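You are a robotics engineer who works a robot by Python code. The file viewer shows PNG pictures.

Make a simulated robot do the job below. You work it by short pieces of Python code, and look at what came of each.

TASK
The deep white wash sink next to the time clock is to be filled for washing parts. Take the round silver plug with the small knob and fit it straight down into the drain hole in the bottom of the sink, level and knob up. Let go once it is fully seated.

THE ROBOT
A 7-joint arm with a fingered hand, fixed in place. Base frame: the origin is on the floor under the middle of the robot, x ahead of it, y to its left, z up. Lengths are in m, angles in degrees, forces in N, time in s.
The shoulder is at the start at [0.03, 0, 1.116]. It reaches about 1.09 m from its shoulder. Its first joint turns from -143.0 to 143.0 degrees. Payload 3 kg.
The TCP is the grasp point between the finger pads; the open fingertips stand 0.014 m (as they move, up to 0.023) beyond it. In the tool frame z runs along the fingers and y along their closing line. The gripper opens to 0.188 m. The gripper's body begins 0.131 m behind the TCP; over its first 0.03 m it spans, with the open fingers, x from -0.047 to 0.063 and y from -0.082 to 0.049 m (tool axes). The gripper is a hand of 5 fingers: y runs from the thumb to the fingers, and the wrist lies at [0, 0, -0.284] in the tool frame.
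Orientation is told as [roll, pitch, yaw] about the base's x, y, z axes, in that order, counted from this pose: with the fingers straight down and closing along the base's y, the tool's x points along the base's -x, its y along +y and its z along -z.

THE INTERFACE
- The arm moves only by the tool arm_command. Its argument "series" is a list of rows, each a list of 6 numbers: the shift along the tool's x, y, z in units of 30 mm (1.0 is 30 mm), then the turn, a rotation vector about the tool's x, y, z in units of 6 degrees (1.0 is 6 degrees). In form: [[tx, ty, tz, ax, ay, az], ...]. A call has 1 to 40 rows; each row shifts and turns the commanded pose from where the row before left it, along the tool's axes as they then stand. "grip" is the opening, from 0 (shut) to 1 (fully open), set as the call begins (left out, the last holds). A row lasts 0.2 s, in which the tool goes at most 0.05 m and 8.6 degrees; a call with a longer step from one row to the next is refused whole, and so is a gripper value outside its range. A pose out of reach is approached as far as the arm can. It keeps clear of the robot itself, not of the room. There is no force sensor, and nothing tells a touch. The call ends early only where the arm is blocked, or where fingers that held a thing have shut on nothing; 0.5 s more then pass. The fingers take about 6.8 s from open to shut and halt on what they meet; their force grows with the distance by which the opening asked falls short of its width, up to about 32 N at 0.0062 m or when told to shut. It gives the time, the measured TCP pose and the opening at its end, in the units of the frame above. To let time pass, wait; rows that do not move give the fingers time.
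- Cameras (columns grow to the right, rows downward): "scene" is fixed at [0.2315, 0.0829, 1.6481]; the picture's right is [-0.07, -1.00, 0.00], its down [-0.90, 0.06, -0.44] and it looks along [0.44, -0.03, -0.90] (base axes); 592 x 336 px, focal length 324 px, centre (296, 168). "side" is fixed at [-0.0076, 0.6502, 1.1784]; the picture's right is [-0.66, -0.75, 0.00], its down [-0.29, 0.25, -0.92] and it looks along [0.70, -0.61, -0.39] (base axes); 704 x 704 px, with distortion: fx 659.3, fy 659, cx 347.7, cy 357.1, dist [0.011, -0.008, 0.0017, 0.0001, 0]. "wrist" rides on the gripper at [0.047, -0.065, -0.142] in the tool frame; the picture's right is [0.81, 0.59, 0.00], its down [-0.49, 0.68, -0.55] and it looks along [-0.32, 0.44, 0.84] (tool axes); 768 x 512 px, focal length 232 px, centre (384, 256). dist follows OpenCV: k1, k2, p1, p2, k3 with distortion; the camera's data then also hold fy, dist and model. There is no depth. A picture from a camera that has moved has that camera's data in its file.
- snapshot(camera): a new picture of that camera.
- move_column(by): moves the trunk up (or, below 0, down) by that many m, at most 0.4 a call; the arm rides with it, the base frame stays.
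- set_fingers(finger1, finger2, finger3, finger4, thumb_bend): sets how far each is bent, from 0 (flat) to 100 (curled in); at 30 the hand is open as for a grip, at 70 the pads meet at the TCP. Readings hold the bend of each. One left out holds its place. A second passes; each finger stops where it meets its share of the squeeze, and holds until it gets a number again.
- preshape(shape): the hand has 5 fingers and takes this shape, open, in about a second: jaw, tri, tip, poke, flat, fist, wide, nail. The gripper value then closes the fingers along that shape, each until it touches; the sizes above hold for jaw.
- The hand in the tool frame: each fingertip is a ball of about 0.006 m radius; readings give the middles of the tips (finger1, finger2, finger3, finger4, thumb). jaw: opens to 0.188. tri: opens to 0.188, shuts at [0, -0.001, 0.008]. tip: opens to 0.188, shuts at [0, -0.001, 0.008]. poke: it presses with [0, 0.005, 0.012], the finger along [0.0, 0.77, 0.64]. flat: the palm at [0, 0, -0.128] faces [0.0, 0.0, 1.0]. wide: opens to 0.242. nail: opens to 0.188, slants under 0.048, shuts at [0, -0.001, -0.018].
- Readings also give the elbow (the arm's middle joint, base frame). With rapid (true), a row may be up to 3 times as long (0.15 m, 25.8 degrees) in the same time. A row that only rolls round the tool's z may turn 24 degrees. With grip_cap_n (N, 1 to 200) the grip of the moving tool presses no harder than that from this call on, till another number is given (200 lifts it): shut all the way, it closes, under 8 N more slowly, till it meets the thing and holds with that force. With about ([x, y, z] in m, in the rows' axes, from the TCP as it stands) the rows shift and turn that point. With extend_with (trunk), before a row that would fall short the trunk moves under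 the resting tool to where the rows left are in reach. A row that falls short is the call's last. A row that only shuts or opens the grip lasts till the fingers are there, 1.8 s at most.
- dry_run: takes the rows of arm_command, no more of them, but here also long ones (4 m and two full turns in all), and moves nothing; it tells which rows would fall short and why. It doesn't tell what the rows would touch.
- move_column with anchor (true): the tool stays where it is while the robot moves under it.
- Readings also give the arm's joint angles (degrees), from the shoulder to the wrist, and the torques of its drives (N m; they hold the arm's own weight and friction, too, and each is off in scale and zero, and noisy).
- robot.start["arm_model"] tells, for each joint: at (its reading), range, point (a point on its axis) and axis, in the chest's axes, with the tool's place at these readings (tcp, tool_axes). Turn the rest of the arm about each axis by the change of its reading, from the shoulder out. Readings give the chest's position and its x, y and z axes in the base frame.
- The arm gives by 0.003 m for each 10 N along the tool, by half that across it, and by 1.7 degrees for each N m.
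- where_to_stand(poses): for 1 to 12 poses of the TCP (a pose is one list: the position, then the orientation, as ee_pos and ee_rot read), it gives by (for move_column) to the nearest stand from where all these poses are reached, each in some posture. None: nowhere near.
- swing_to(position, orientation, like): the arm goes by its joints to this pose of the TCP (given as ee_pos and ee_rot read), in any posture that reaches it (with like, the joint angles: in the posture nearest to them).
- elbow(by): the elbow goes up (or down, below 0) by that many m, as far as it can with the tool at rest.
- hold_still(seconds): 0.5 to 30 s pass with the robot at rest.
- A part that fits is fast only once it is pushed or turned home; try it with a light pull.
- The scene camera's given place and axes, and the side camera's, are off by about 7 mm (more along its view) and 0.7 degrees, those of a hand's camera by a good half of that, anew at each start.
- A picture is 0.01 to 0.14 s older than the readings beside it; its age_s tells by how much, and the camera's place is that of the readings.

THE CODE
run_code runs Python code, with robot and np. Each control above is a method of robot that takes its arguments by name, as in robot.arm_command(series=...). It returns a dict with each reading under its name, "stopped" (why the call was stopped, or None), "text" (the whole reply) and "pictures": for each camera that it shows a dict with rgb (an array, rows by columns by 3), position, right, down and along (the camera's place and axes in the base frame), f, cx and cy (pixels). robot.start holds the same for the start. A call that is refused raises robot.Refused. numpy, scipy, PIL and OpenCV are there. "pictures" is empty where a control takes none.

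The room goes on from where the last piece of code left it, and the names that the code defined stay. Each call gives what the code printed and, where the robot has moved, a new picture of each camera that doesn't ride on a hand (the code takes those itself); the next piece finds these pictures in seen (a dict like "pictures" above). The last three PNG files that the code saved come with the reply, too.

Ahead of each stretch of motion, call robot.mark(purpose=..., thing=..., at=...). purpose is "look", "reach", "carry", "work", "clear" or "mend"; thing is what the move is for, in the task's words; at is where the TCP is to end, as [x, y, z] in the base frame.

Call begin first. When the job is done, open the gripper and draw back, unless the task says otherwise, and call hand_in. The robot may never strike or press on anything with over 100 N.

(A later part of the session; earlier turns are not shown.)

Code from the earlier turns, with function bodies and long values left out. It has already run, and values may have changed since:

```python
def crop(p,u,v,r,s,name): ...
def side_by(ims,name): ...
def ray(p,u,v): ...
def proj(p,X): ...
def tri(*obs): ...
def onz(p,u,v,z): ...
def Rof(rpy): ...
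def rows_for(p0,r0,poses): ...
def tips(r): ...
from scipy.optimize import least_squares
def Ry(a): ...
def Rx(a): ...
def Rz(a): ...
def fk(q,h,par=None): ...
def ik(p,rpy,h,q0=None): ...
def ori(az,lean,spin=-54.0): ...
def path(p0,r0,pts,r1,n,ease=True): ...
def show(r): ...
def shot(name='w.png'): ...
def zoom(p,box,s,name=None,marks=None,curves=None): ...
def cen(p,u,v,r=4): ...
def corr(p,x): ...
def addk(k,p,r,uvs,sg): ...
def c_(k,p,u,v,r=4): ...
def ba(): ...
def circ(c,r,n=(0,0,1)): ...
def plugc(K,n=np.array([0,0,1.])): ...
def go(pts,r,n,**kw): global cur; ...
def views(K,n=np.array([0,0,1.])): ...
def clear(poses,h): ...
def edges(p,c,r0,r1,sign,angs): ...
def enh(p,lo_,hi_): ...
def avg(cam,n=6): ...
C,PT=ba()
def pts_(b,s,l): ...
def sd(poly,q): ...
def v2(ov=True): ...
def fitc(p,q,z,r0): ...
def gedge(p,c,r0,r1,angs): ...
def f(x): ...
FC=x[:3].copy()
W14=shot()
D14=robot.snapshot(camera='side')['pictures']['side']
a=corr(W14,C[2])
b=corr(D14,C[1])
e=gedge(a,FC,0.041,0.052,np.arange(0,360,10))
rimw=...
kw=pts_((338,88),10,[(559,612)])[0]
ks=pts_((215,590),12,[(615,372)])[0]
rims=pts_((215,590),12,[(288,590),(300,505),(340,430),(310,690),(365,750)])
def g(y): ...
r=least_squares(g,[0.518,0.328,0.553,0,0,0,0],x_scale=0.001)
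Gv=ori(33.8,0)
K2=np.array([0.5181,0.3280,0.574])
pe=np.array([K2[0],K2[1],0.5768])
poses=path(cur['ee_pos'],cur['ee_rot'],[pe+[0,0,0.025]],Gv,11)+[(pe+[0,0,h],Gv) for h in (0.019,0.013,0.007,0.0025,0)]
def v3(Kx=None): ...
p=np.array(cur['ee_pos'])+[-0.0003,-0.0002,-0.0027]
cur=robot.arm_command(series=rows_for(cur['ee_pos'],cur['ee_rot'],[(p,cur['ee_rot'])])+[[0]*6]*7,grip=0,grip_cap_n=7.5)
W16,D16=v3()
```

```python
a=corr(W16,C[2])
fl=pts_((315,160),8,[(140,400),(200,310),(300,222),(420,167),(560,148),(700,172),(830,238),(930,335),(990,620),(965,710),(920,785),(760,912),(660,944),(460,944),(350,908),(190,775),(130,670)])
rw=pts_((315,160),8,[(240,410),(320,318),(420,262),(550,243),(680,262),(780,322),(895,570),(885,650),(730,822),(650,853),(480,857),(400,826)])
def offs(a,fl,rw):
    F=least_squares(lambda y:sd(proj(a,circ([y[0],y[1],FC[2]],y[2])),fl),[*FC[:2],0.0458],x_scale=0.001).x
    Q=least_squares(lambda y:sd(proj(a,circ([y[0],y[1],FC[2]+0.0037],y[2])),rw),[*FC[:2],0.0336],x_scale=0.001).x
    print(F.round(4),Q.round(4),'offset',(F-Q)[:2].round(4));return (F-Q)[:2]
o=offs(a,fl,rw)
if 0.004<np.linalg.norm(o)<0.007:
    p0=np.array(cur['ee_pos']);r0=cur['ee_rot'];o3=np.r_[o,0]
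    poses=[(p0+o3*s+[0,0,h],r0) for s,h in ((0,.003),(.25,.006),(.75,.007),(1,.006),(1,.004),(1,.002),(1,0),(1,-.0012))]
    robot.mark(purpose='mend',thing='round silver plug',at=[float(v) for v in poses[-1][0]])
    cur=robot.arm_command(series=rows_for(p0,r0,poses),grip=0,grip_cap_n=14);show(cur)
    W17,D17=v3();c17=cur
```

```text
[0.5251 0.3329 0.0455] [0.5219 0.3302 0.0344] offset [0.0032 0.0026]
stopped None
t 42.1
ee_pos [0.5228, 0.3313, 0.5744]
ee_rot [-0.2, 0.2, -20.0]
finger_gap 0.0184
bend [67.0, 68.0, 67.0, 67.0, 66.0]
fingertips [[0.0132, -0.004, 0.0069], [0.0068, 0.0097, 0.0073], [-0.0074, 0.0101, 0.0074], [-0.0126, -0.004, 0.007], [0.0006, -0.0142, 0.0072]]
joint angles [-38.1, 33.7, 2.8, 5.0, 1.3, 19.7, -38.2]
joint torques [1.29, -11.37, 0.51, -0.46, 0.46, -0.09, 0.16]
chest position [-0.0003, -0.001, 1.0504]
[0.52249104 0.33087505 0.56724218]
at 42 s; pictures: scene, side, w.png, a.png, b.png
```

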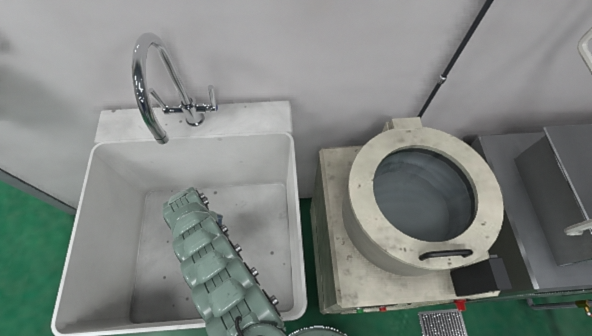

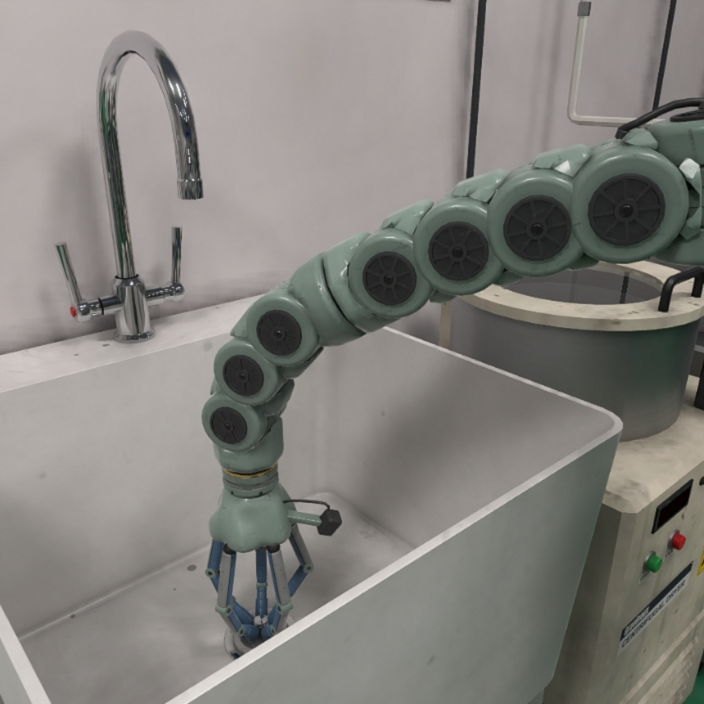

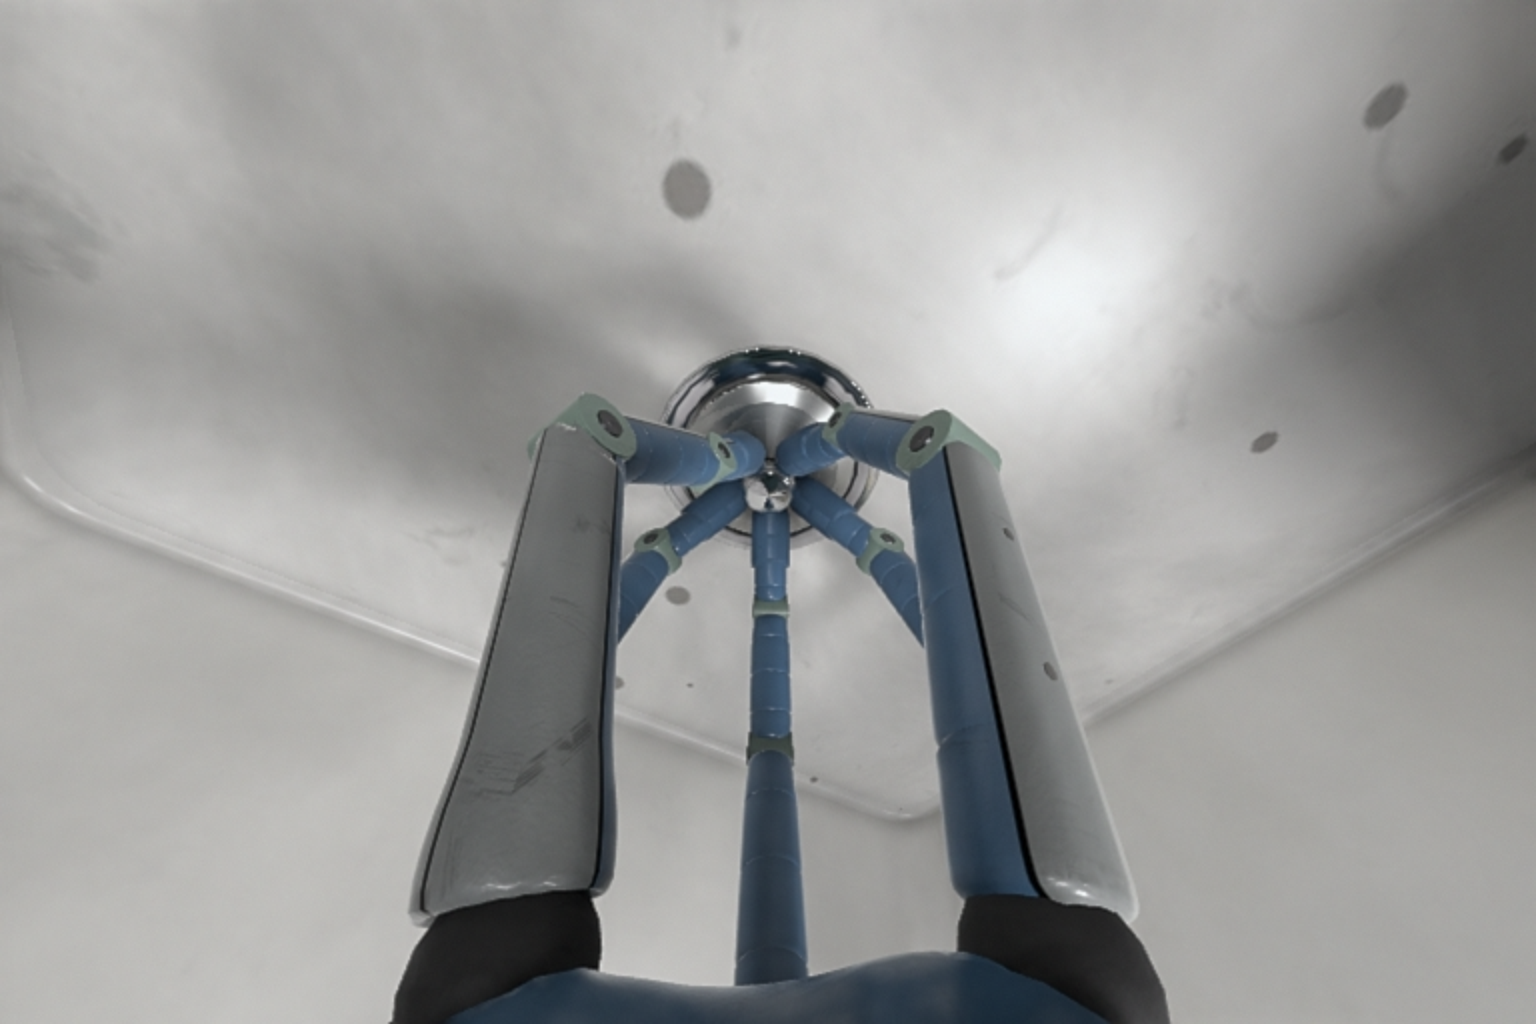

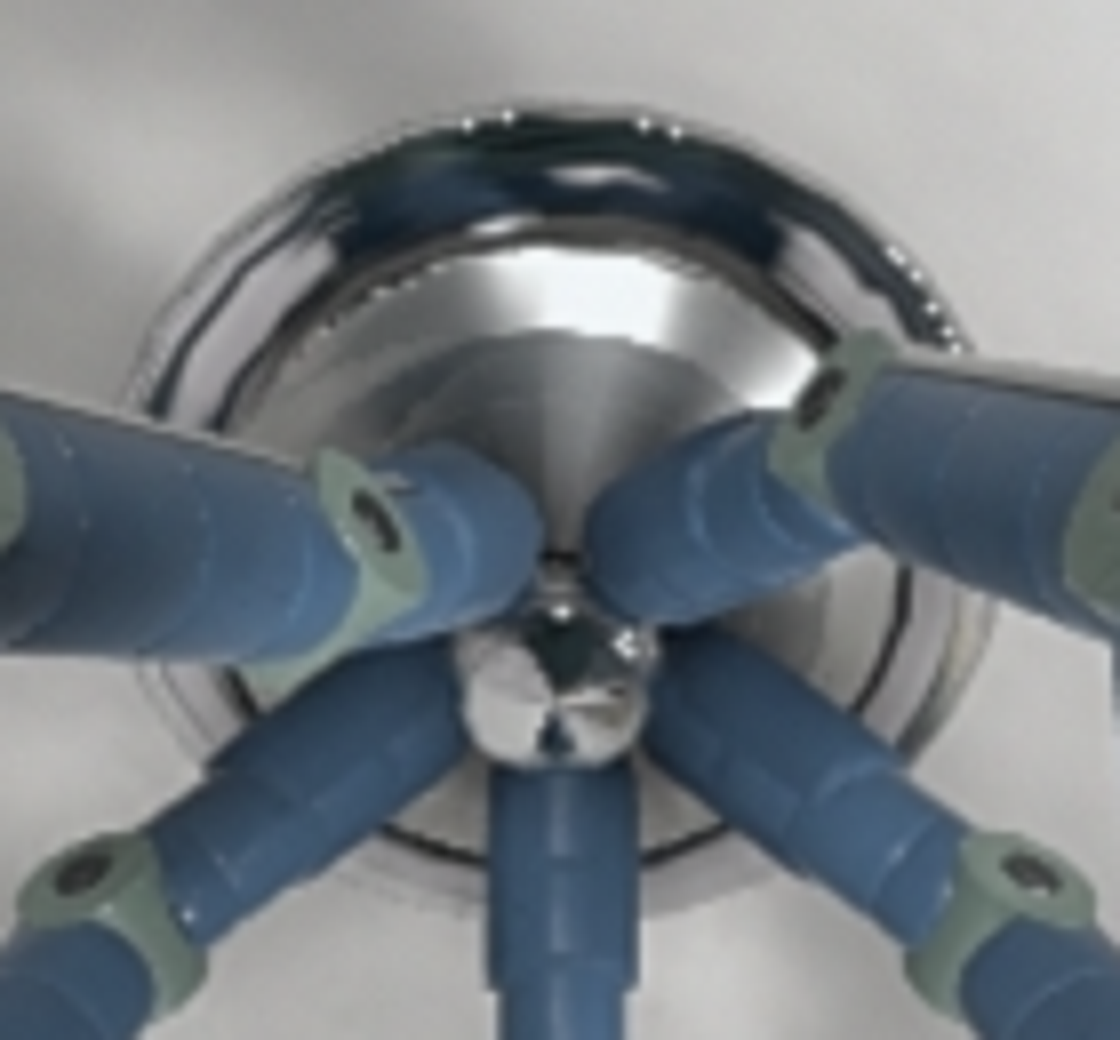

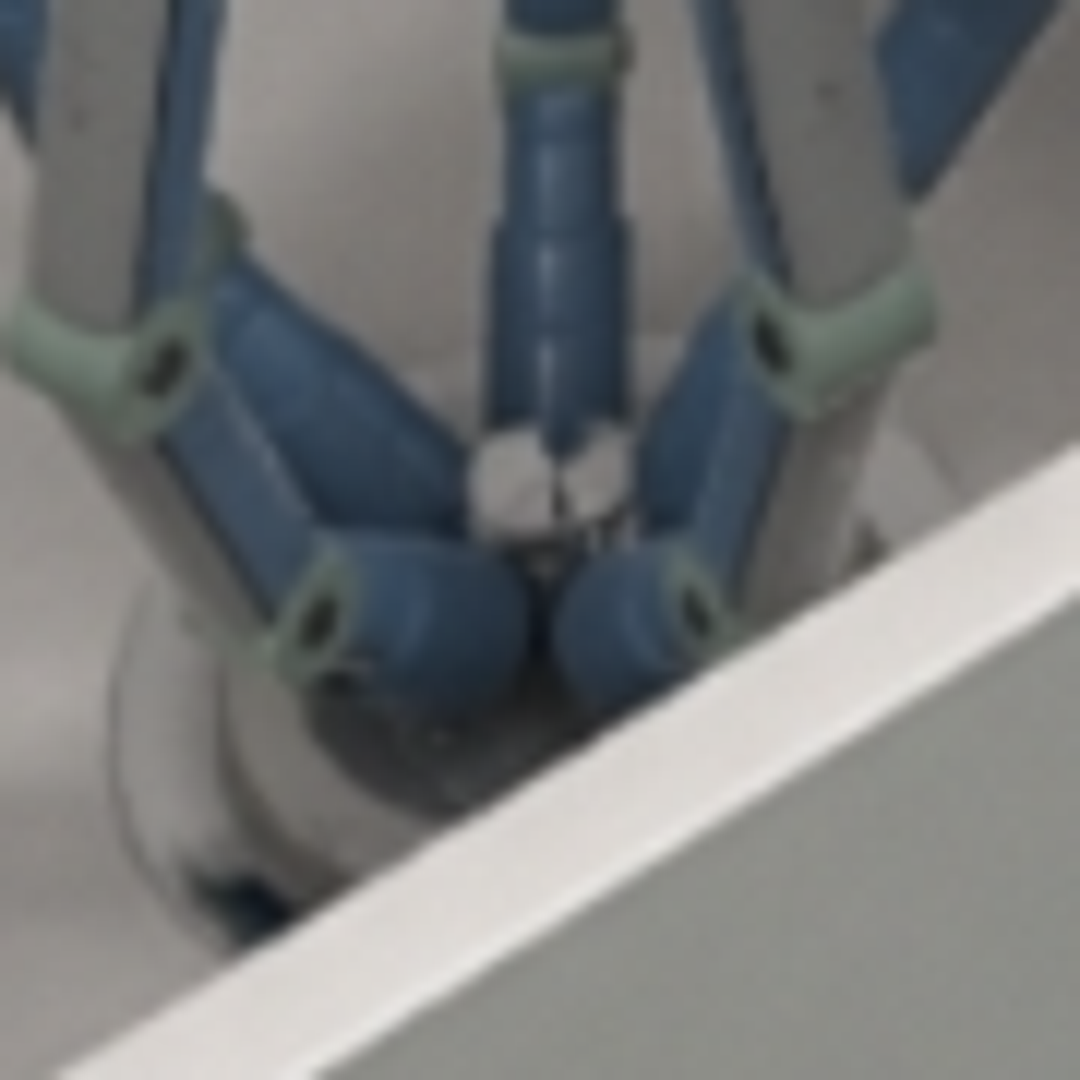

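```python
a=corr(W17,C[2])
fl=pts_((315,160),8,[(120,395),(190,280),(300,175),(420,120),(560,98),(700,122),(830,188),(960,335),(993,620),(955,715),(915,770),(760,888),(660,917),(460,917),(350,880),(195,755),(138,675)])
rw=pts_((315,160),8,[(235,418),(320,320),(420,264),(550,244),(680,263),(780,322),(897,570),(885,650),(730,822),(650,855),(480,859),(400,828)])
o=offs(a,fl,rw)
if np.linalg.norm(o)<0.0013:
    p0=np.array(cur['ee_pos']);r0=cur['ee_rot']
    robot.mark(purpose='clear',thing='round silver plug',at=[float(v) for v in p0+[0,0,0.085]])
    zs=[0,0,0,0.001,0.005,0.014,0.03,0.05,0.07,0.085]
    cur=robot.arm_command(series=rows_for(p0,r0,[(p0+[0,0,h],r0) for h in zs]),grip=0.06/0.188);show(cur)
    W18=shot('/tmp/w.png');D18=robot.snapshot(camera='side')['pictures']['side'];c18=cur
    zoom(W18,(335,135,435,235),11,'a.png');zoom(D18,(215,590,305,670),12,'b.png')
```

```text
[0.5232 0.3323 0.0452] [0.5234 0.3319 0.0341] offset [-0.0003  0.0004]
stopped None
t 45.6
ee_pos [0.5232, 0.3309, 0.6596]
ee_rot [-0.1, 0.1, -20.0]
finger_gap 0.0615
bend [57.0, 57.0, 57.0, 57.0, 57.0]
fingertips [[0.035, -0.0112, 0.0079], [0.0216, 0.0295, 0.0068], [-0.0209, 0.0291, 0.0064], [-0.0344, -0.011, 0.0072], [0.0, -0.0364, 0.0076]]
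joint angles [-37.5, 28.6, 2.6, 8.9, -0.4, 19.7, -37.6]
joint torques [1.89, -17.31, 1.58, -2.65, 0.23, 0.04, 0.08]
chest position [0.0, -0.0008, 1.0503]
at 46 s; pictures: scene, side, w.png, a.png, b.png
```

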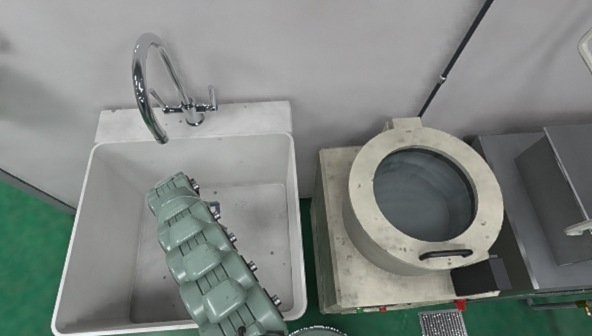

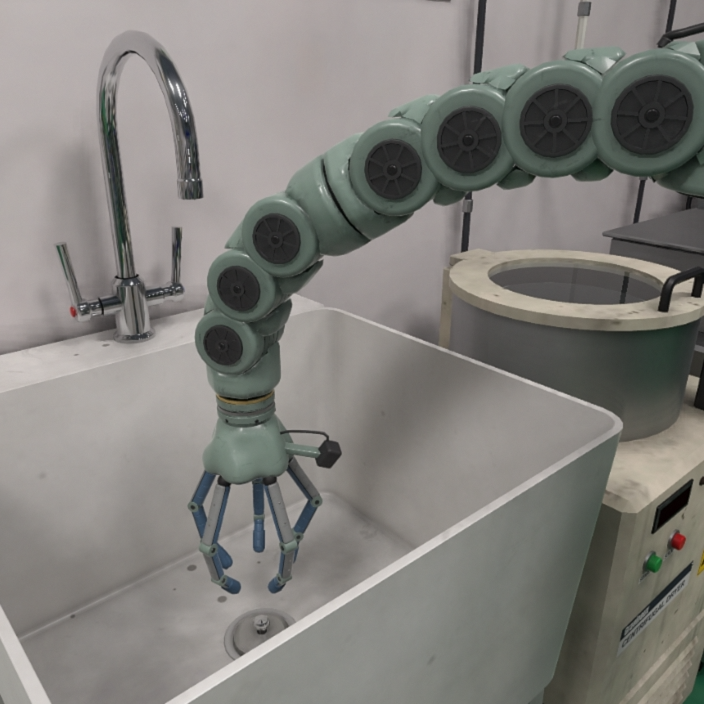

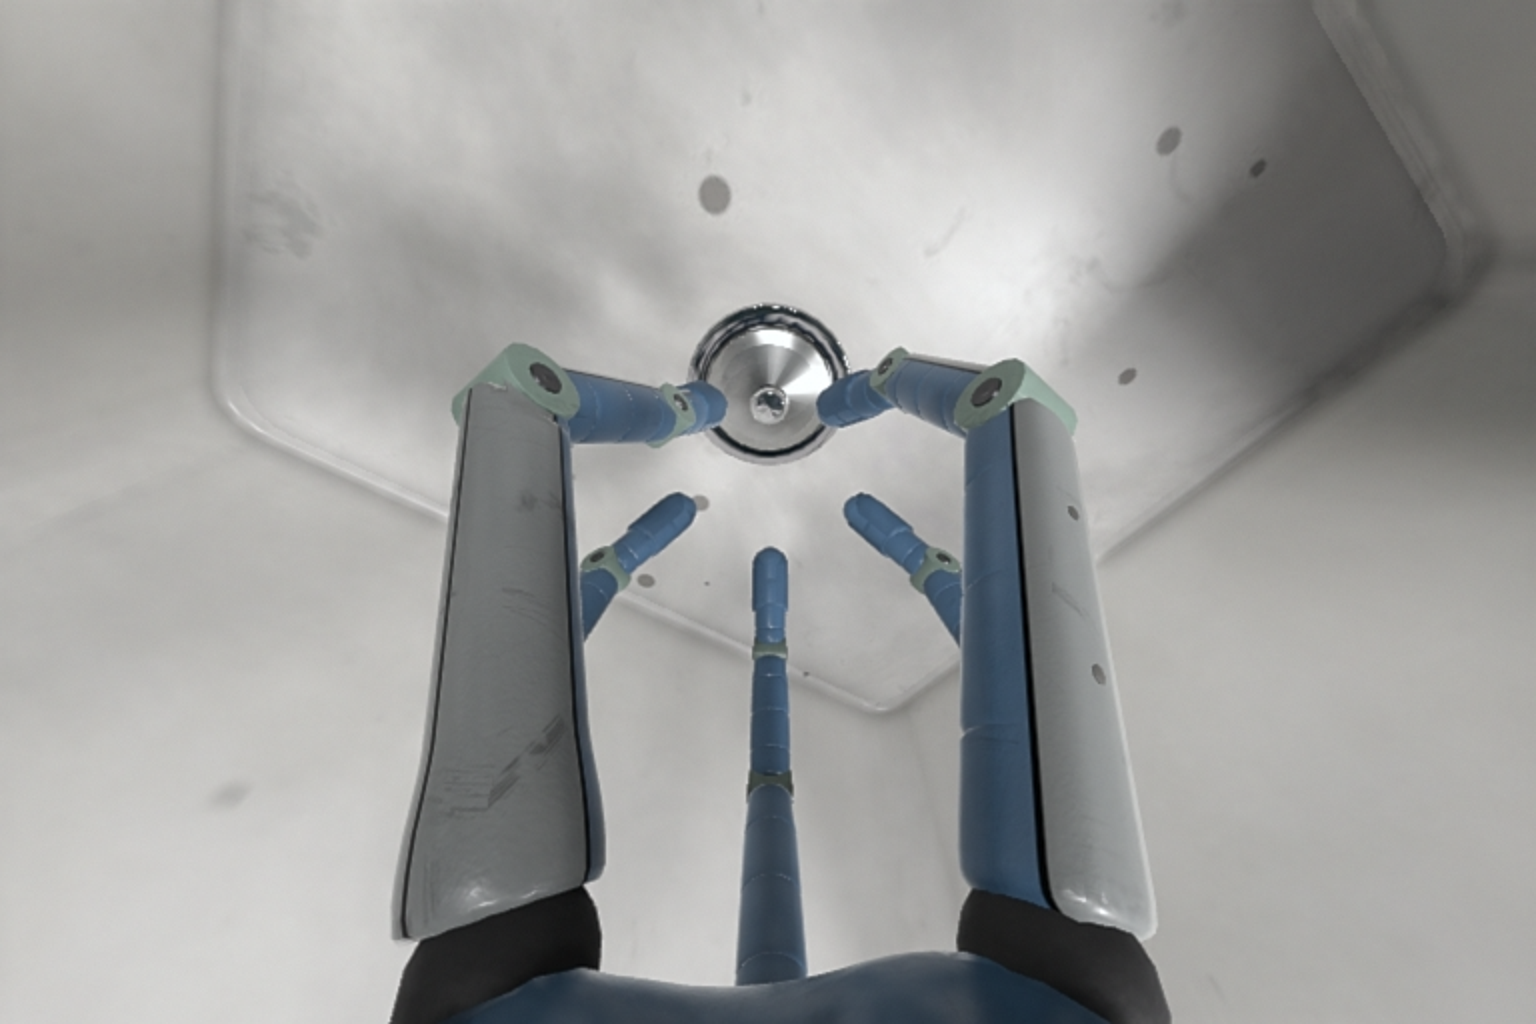

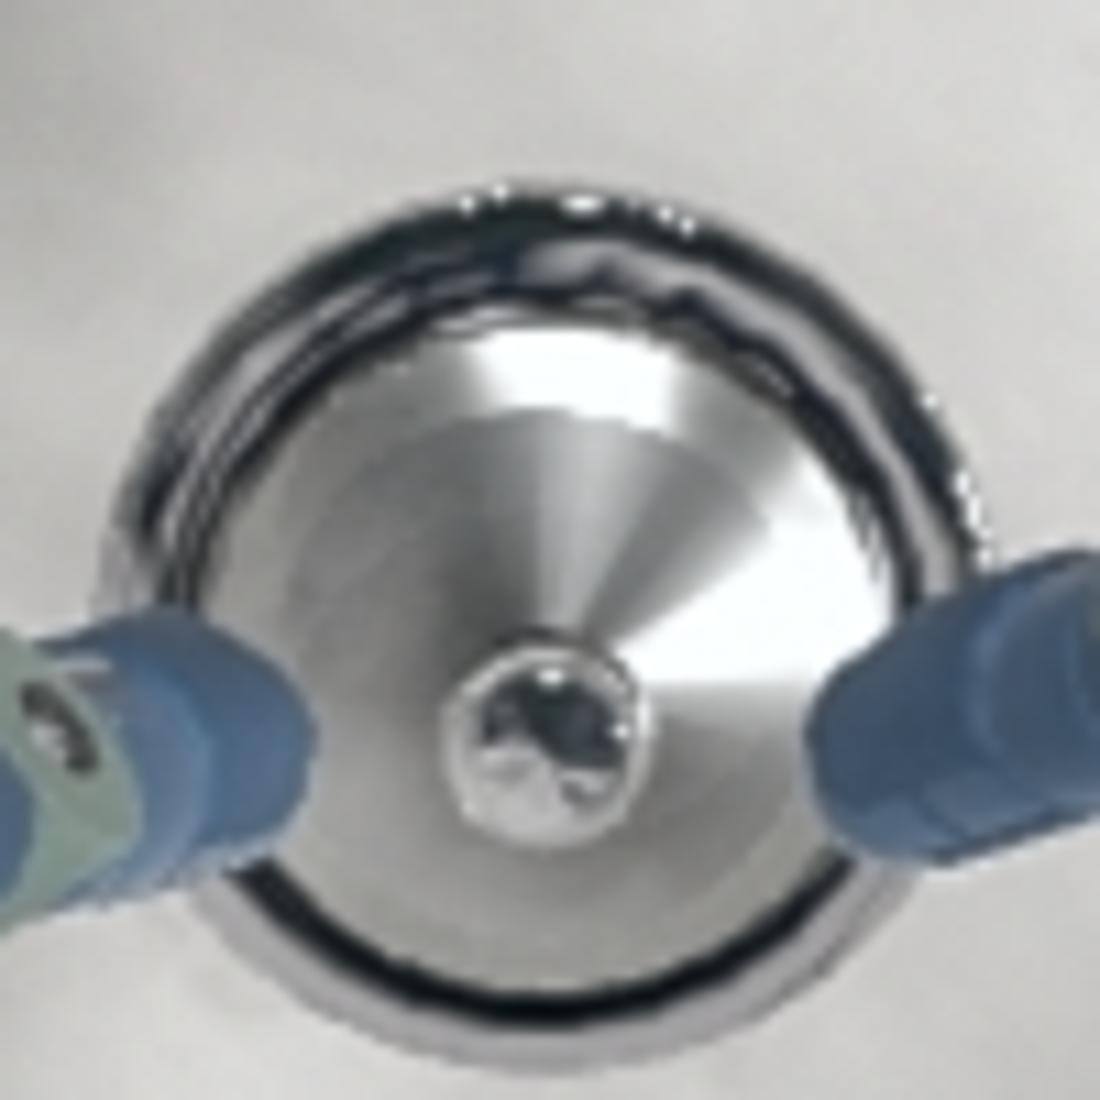

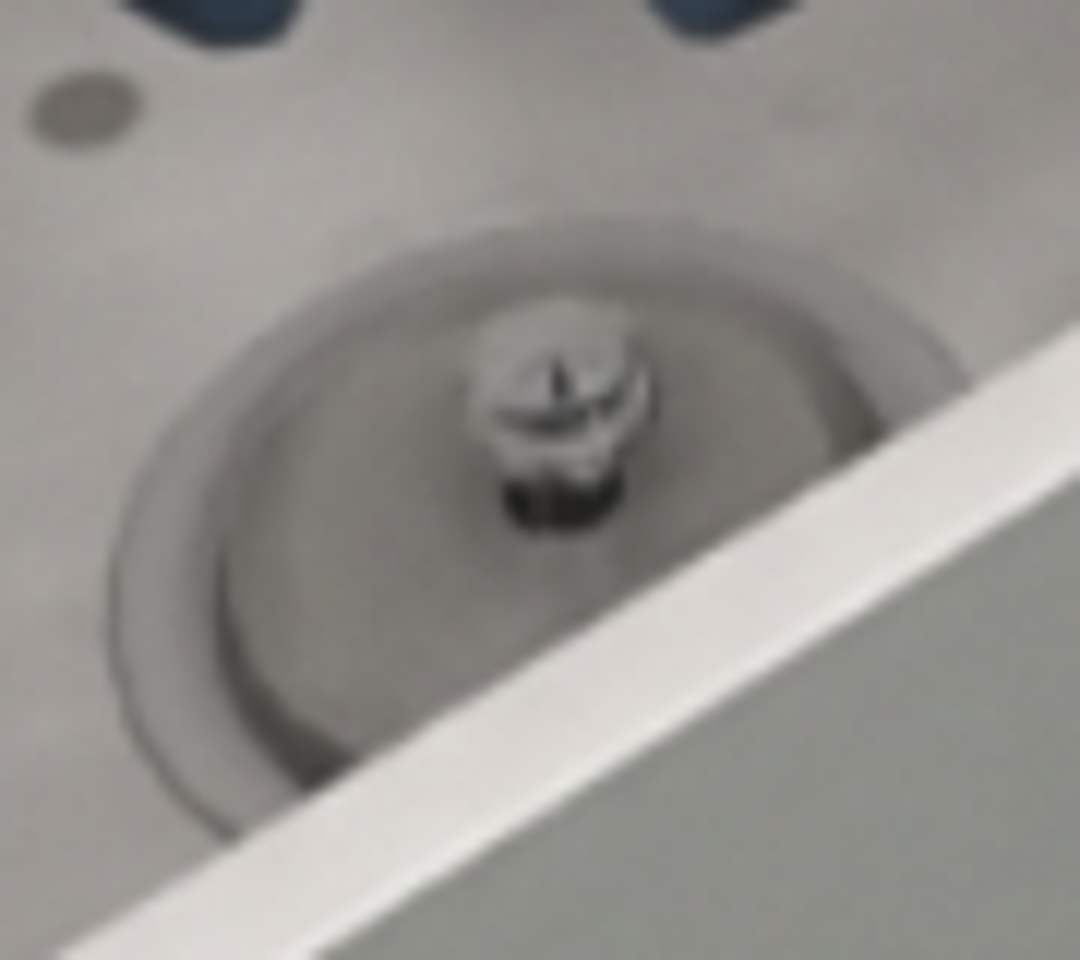

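```python
a=corr(W18,C[2]);b=corr(D18,C[1])
fl=pts_((335,135),11,[(92,595),(125,460),(220,315),(370,210),(545,175),(720,210),(870,315),(965,460),(925,880),(830,985),(690,1055),(545,1075),(400,1053),(270,985),(190,905)])
rw=pts_((335,135),11,[(205,600),(240,495),(320,395),(430,338),(550,322),(670,345),(780,410),(860,515),(888,610),(835,845),(760,925),(660,975),(550,992),(440,975),(340,928),(275,868)])
offs(a,fl,rw)
print('knob',tri((a,*pts_((335,135),11,[(547,760)])[0]),(b,*pts_((215,590),12,[(556,357)])[0])))
E=[0.44,0.24,0.95];via=[[0.465,0.275,0.76],E]
m1,m2=clear(path(cur['ee_pos'],cur['ee_rot'],via,Gv,14),1.0503)
if m1>0.11 and m2>0.15:
    robot.mark(purpose='clear',thing='round silver plug',at=E)
    go(via,Gv,14,grip=0.75)
    Sn=robot.snapshot(camera='side')['pictures']['side'];zoom(Sn,(215,590,305,670),10,'b.png')
```

```text
[0.5248 0.3309 0.0459] [0.5248 0.3308 0.0343] offset [0.     0.0002]
knob (array([0.5251, 0.3312, 0.5726]), [0.0004, 0.0004])
tap 0.116 rim 0.178 [-33.5  10.9   2.8  19.5  -5.   23.1 -37.6] 1.740828224243032e-08
stopped None
t 48.8
ee_pos [0.439, 0.2401, 0.9517]
ee_rot [0.2, 0.1, -20.4]
finger_gap 0.1349
bend [40.0, 40.0, 40.0, 40.0, 42.0]
fingertips [[0.0729, -0.0243, 0.0079], [0.0448, 0.0626, 0.007], [-0.0447, 0.0624, 0.0072], [-0.0727, -0.0235, 0.0078], [0.0002, -0.0756, 0.0072]]
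joint angles [-33.1, 10.8, 2.5, 19.5, -4.4, 23.1, -37.7]
joint torques [1.76, -12.25, 0.88, -3.1, 0.19, 0.15, 0.11]
chest position [-0.0001, -0.0008, 1.0504]
at 49 s; pictures: scene, side, b.png
```

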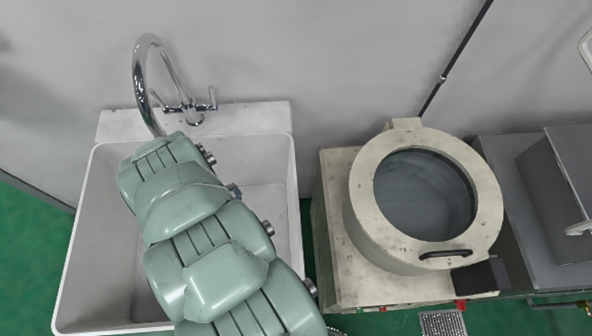

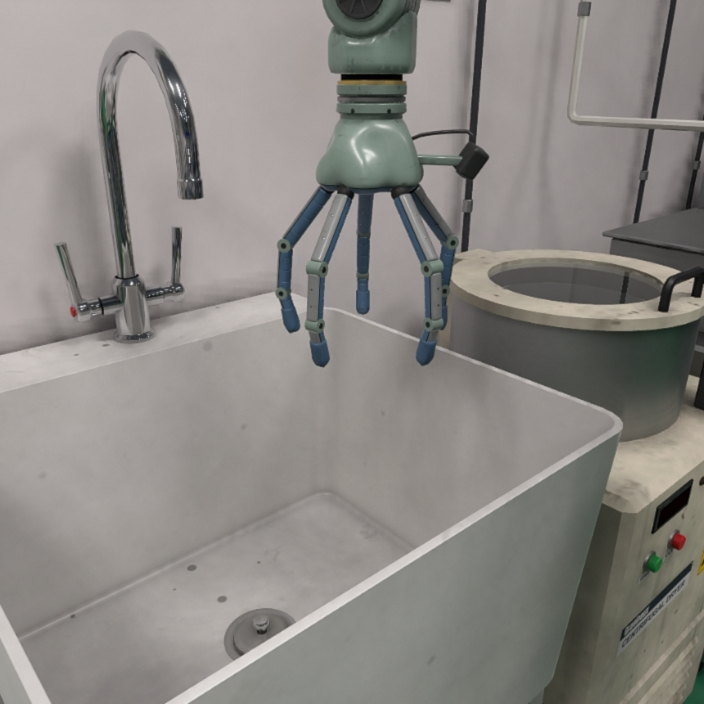

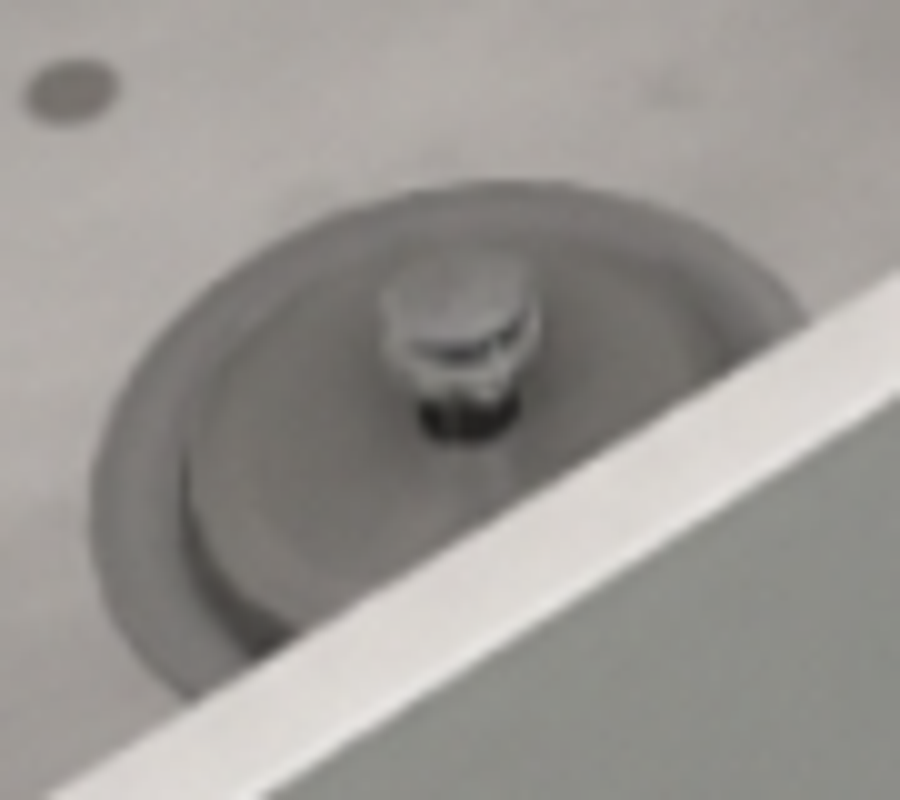

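Request:
hand_in()

```text
Handed in.
```

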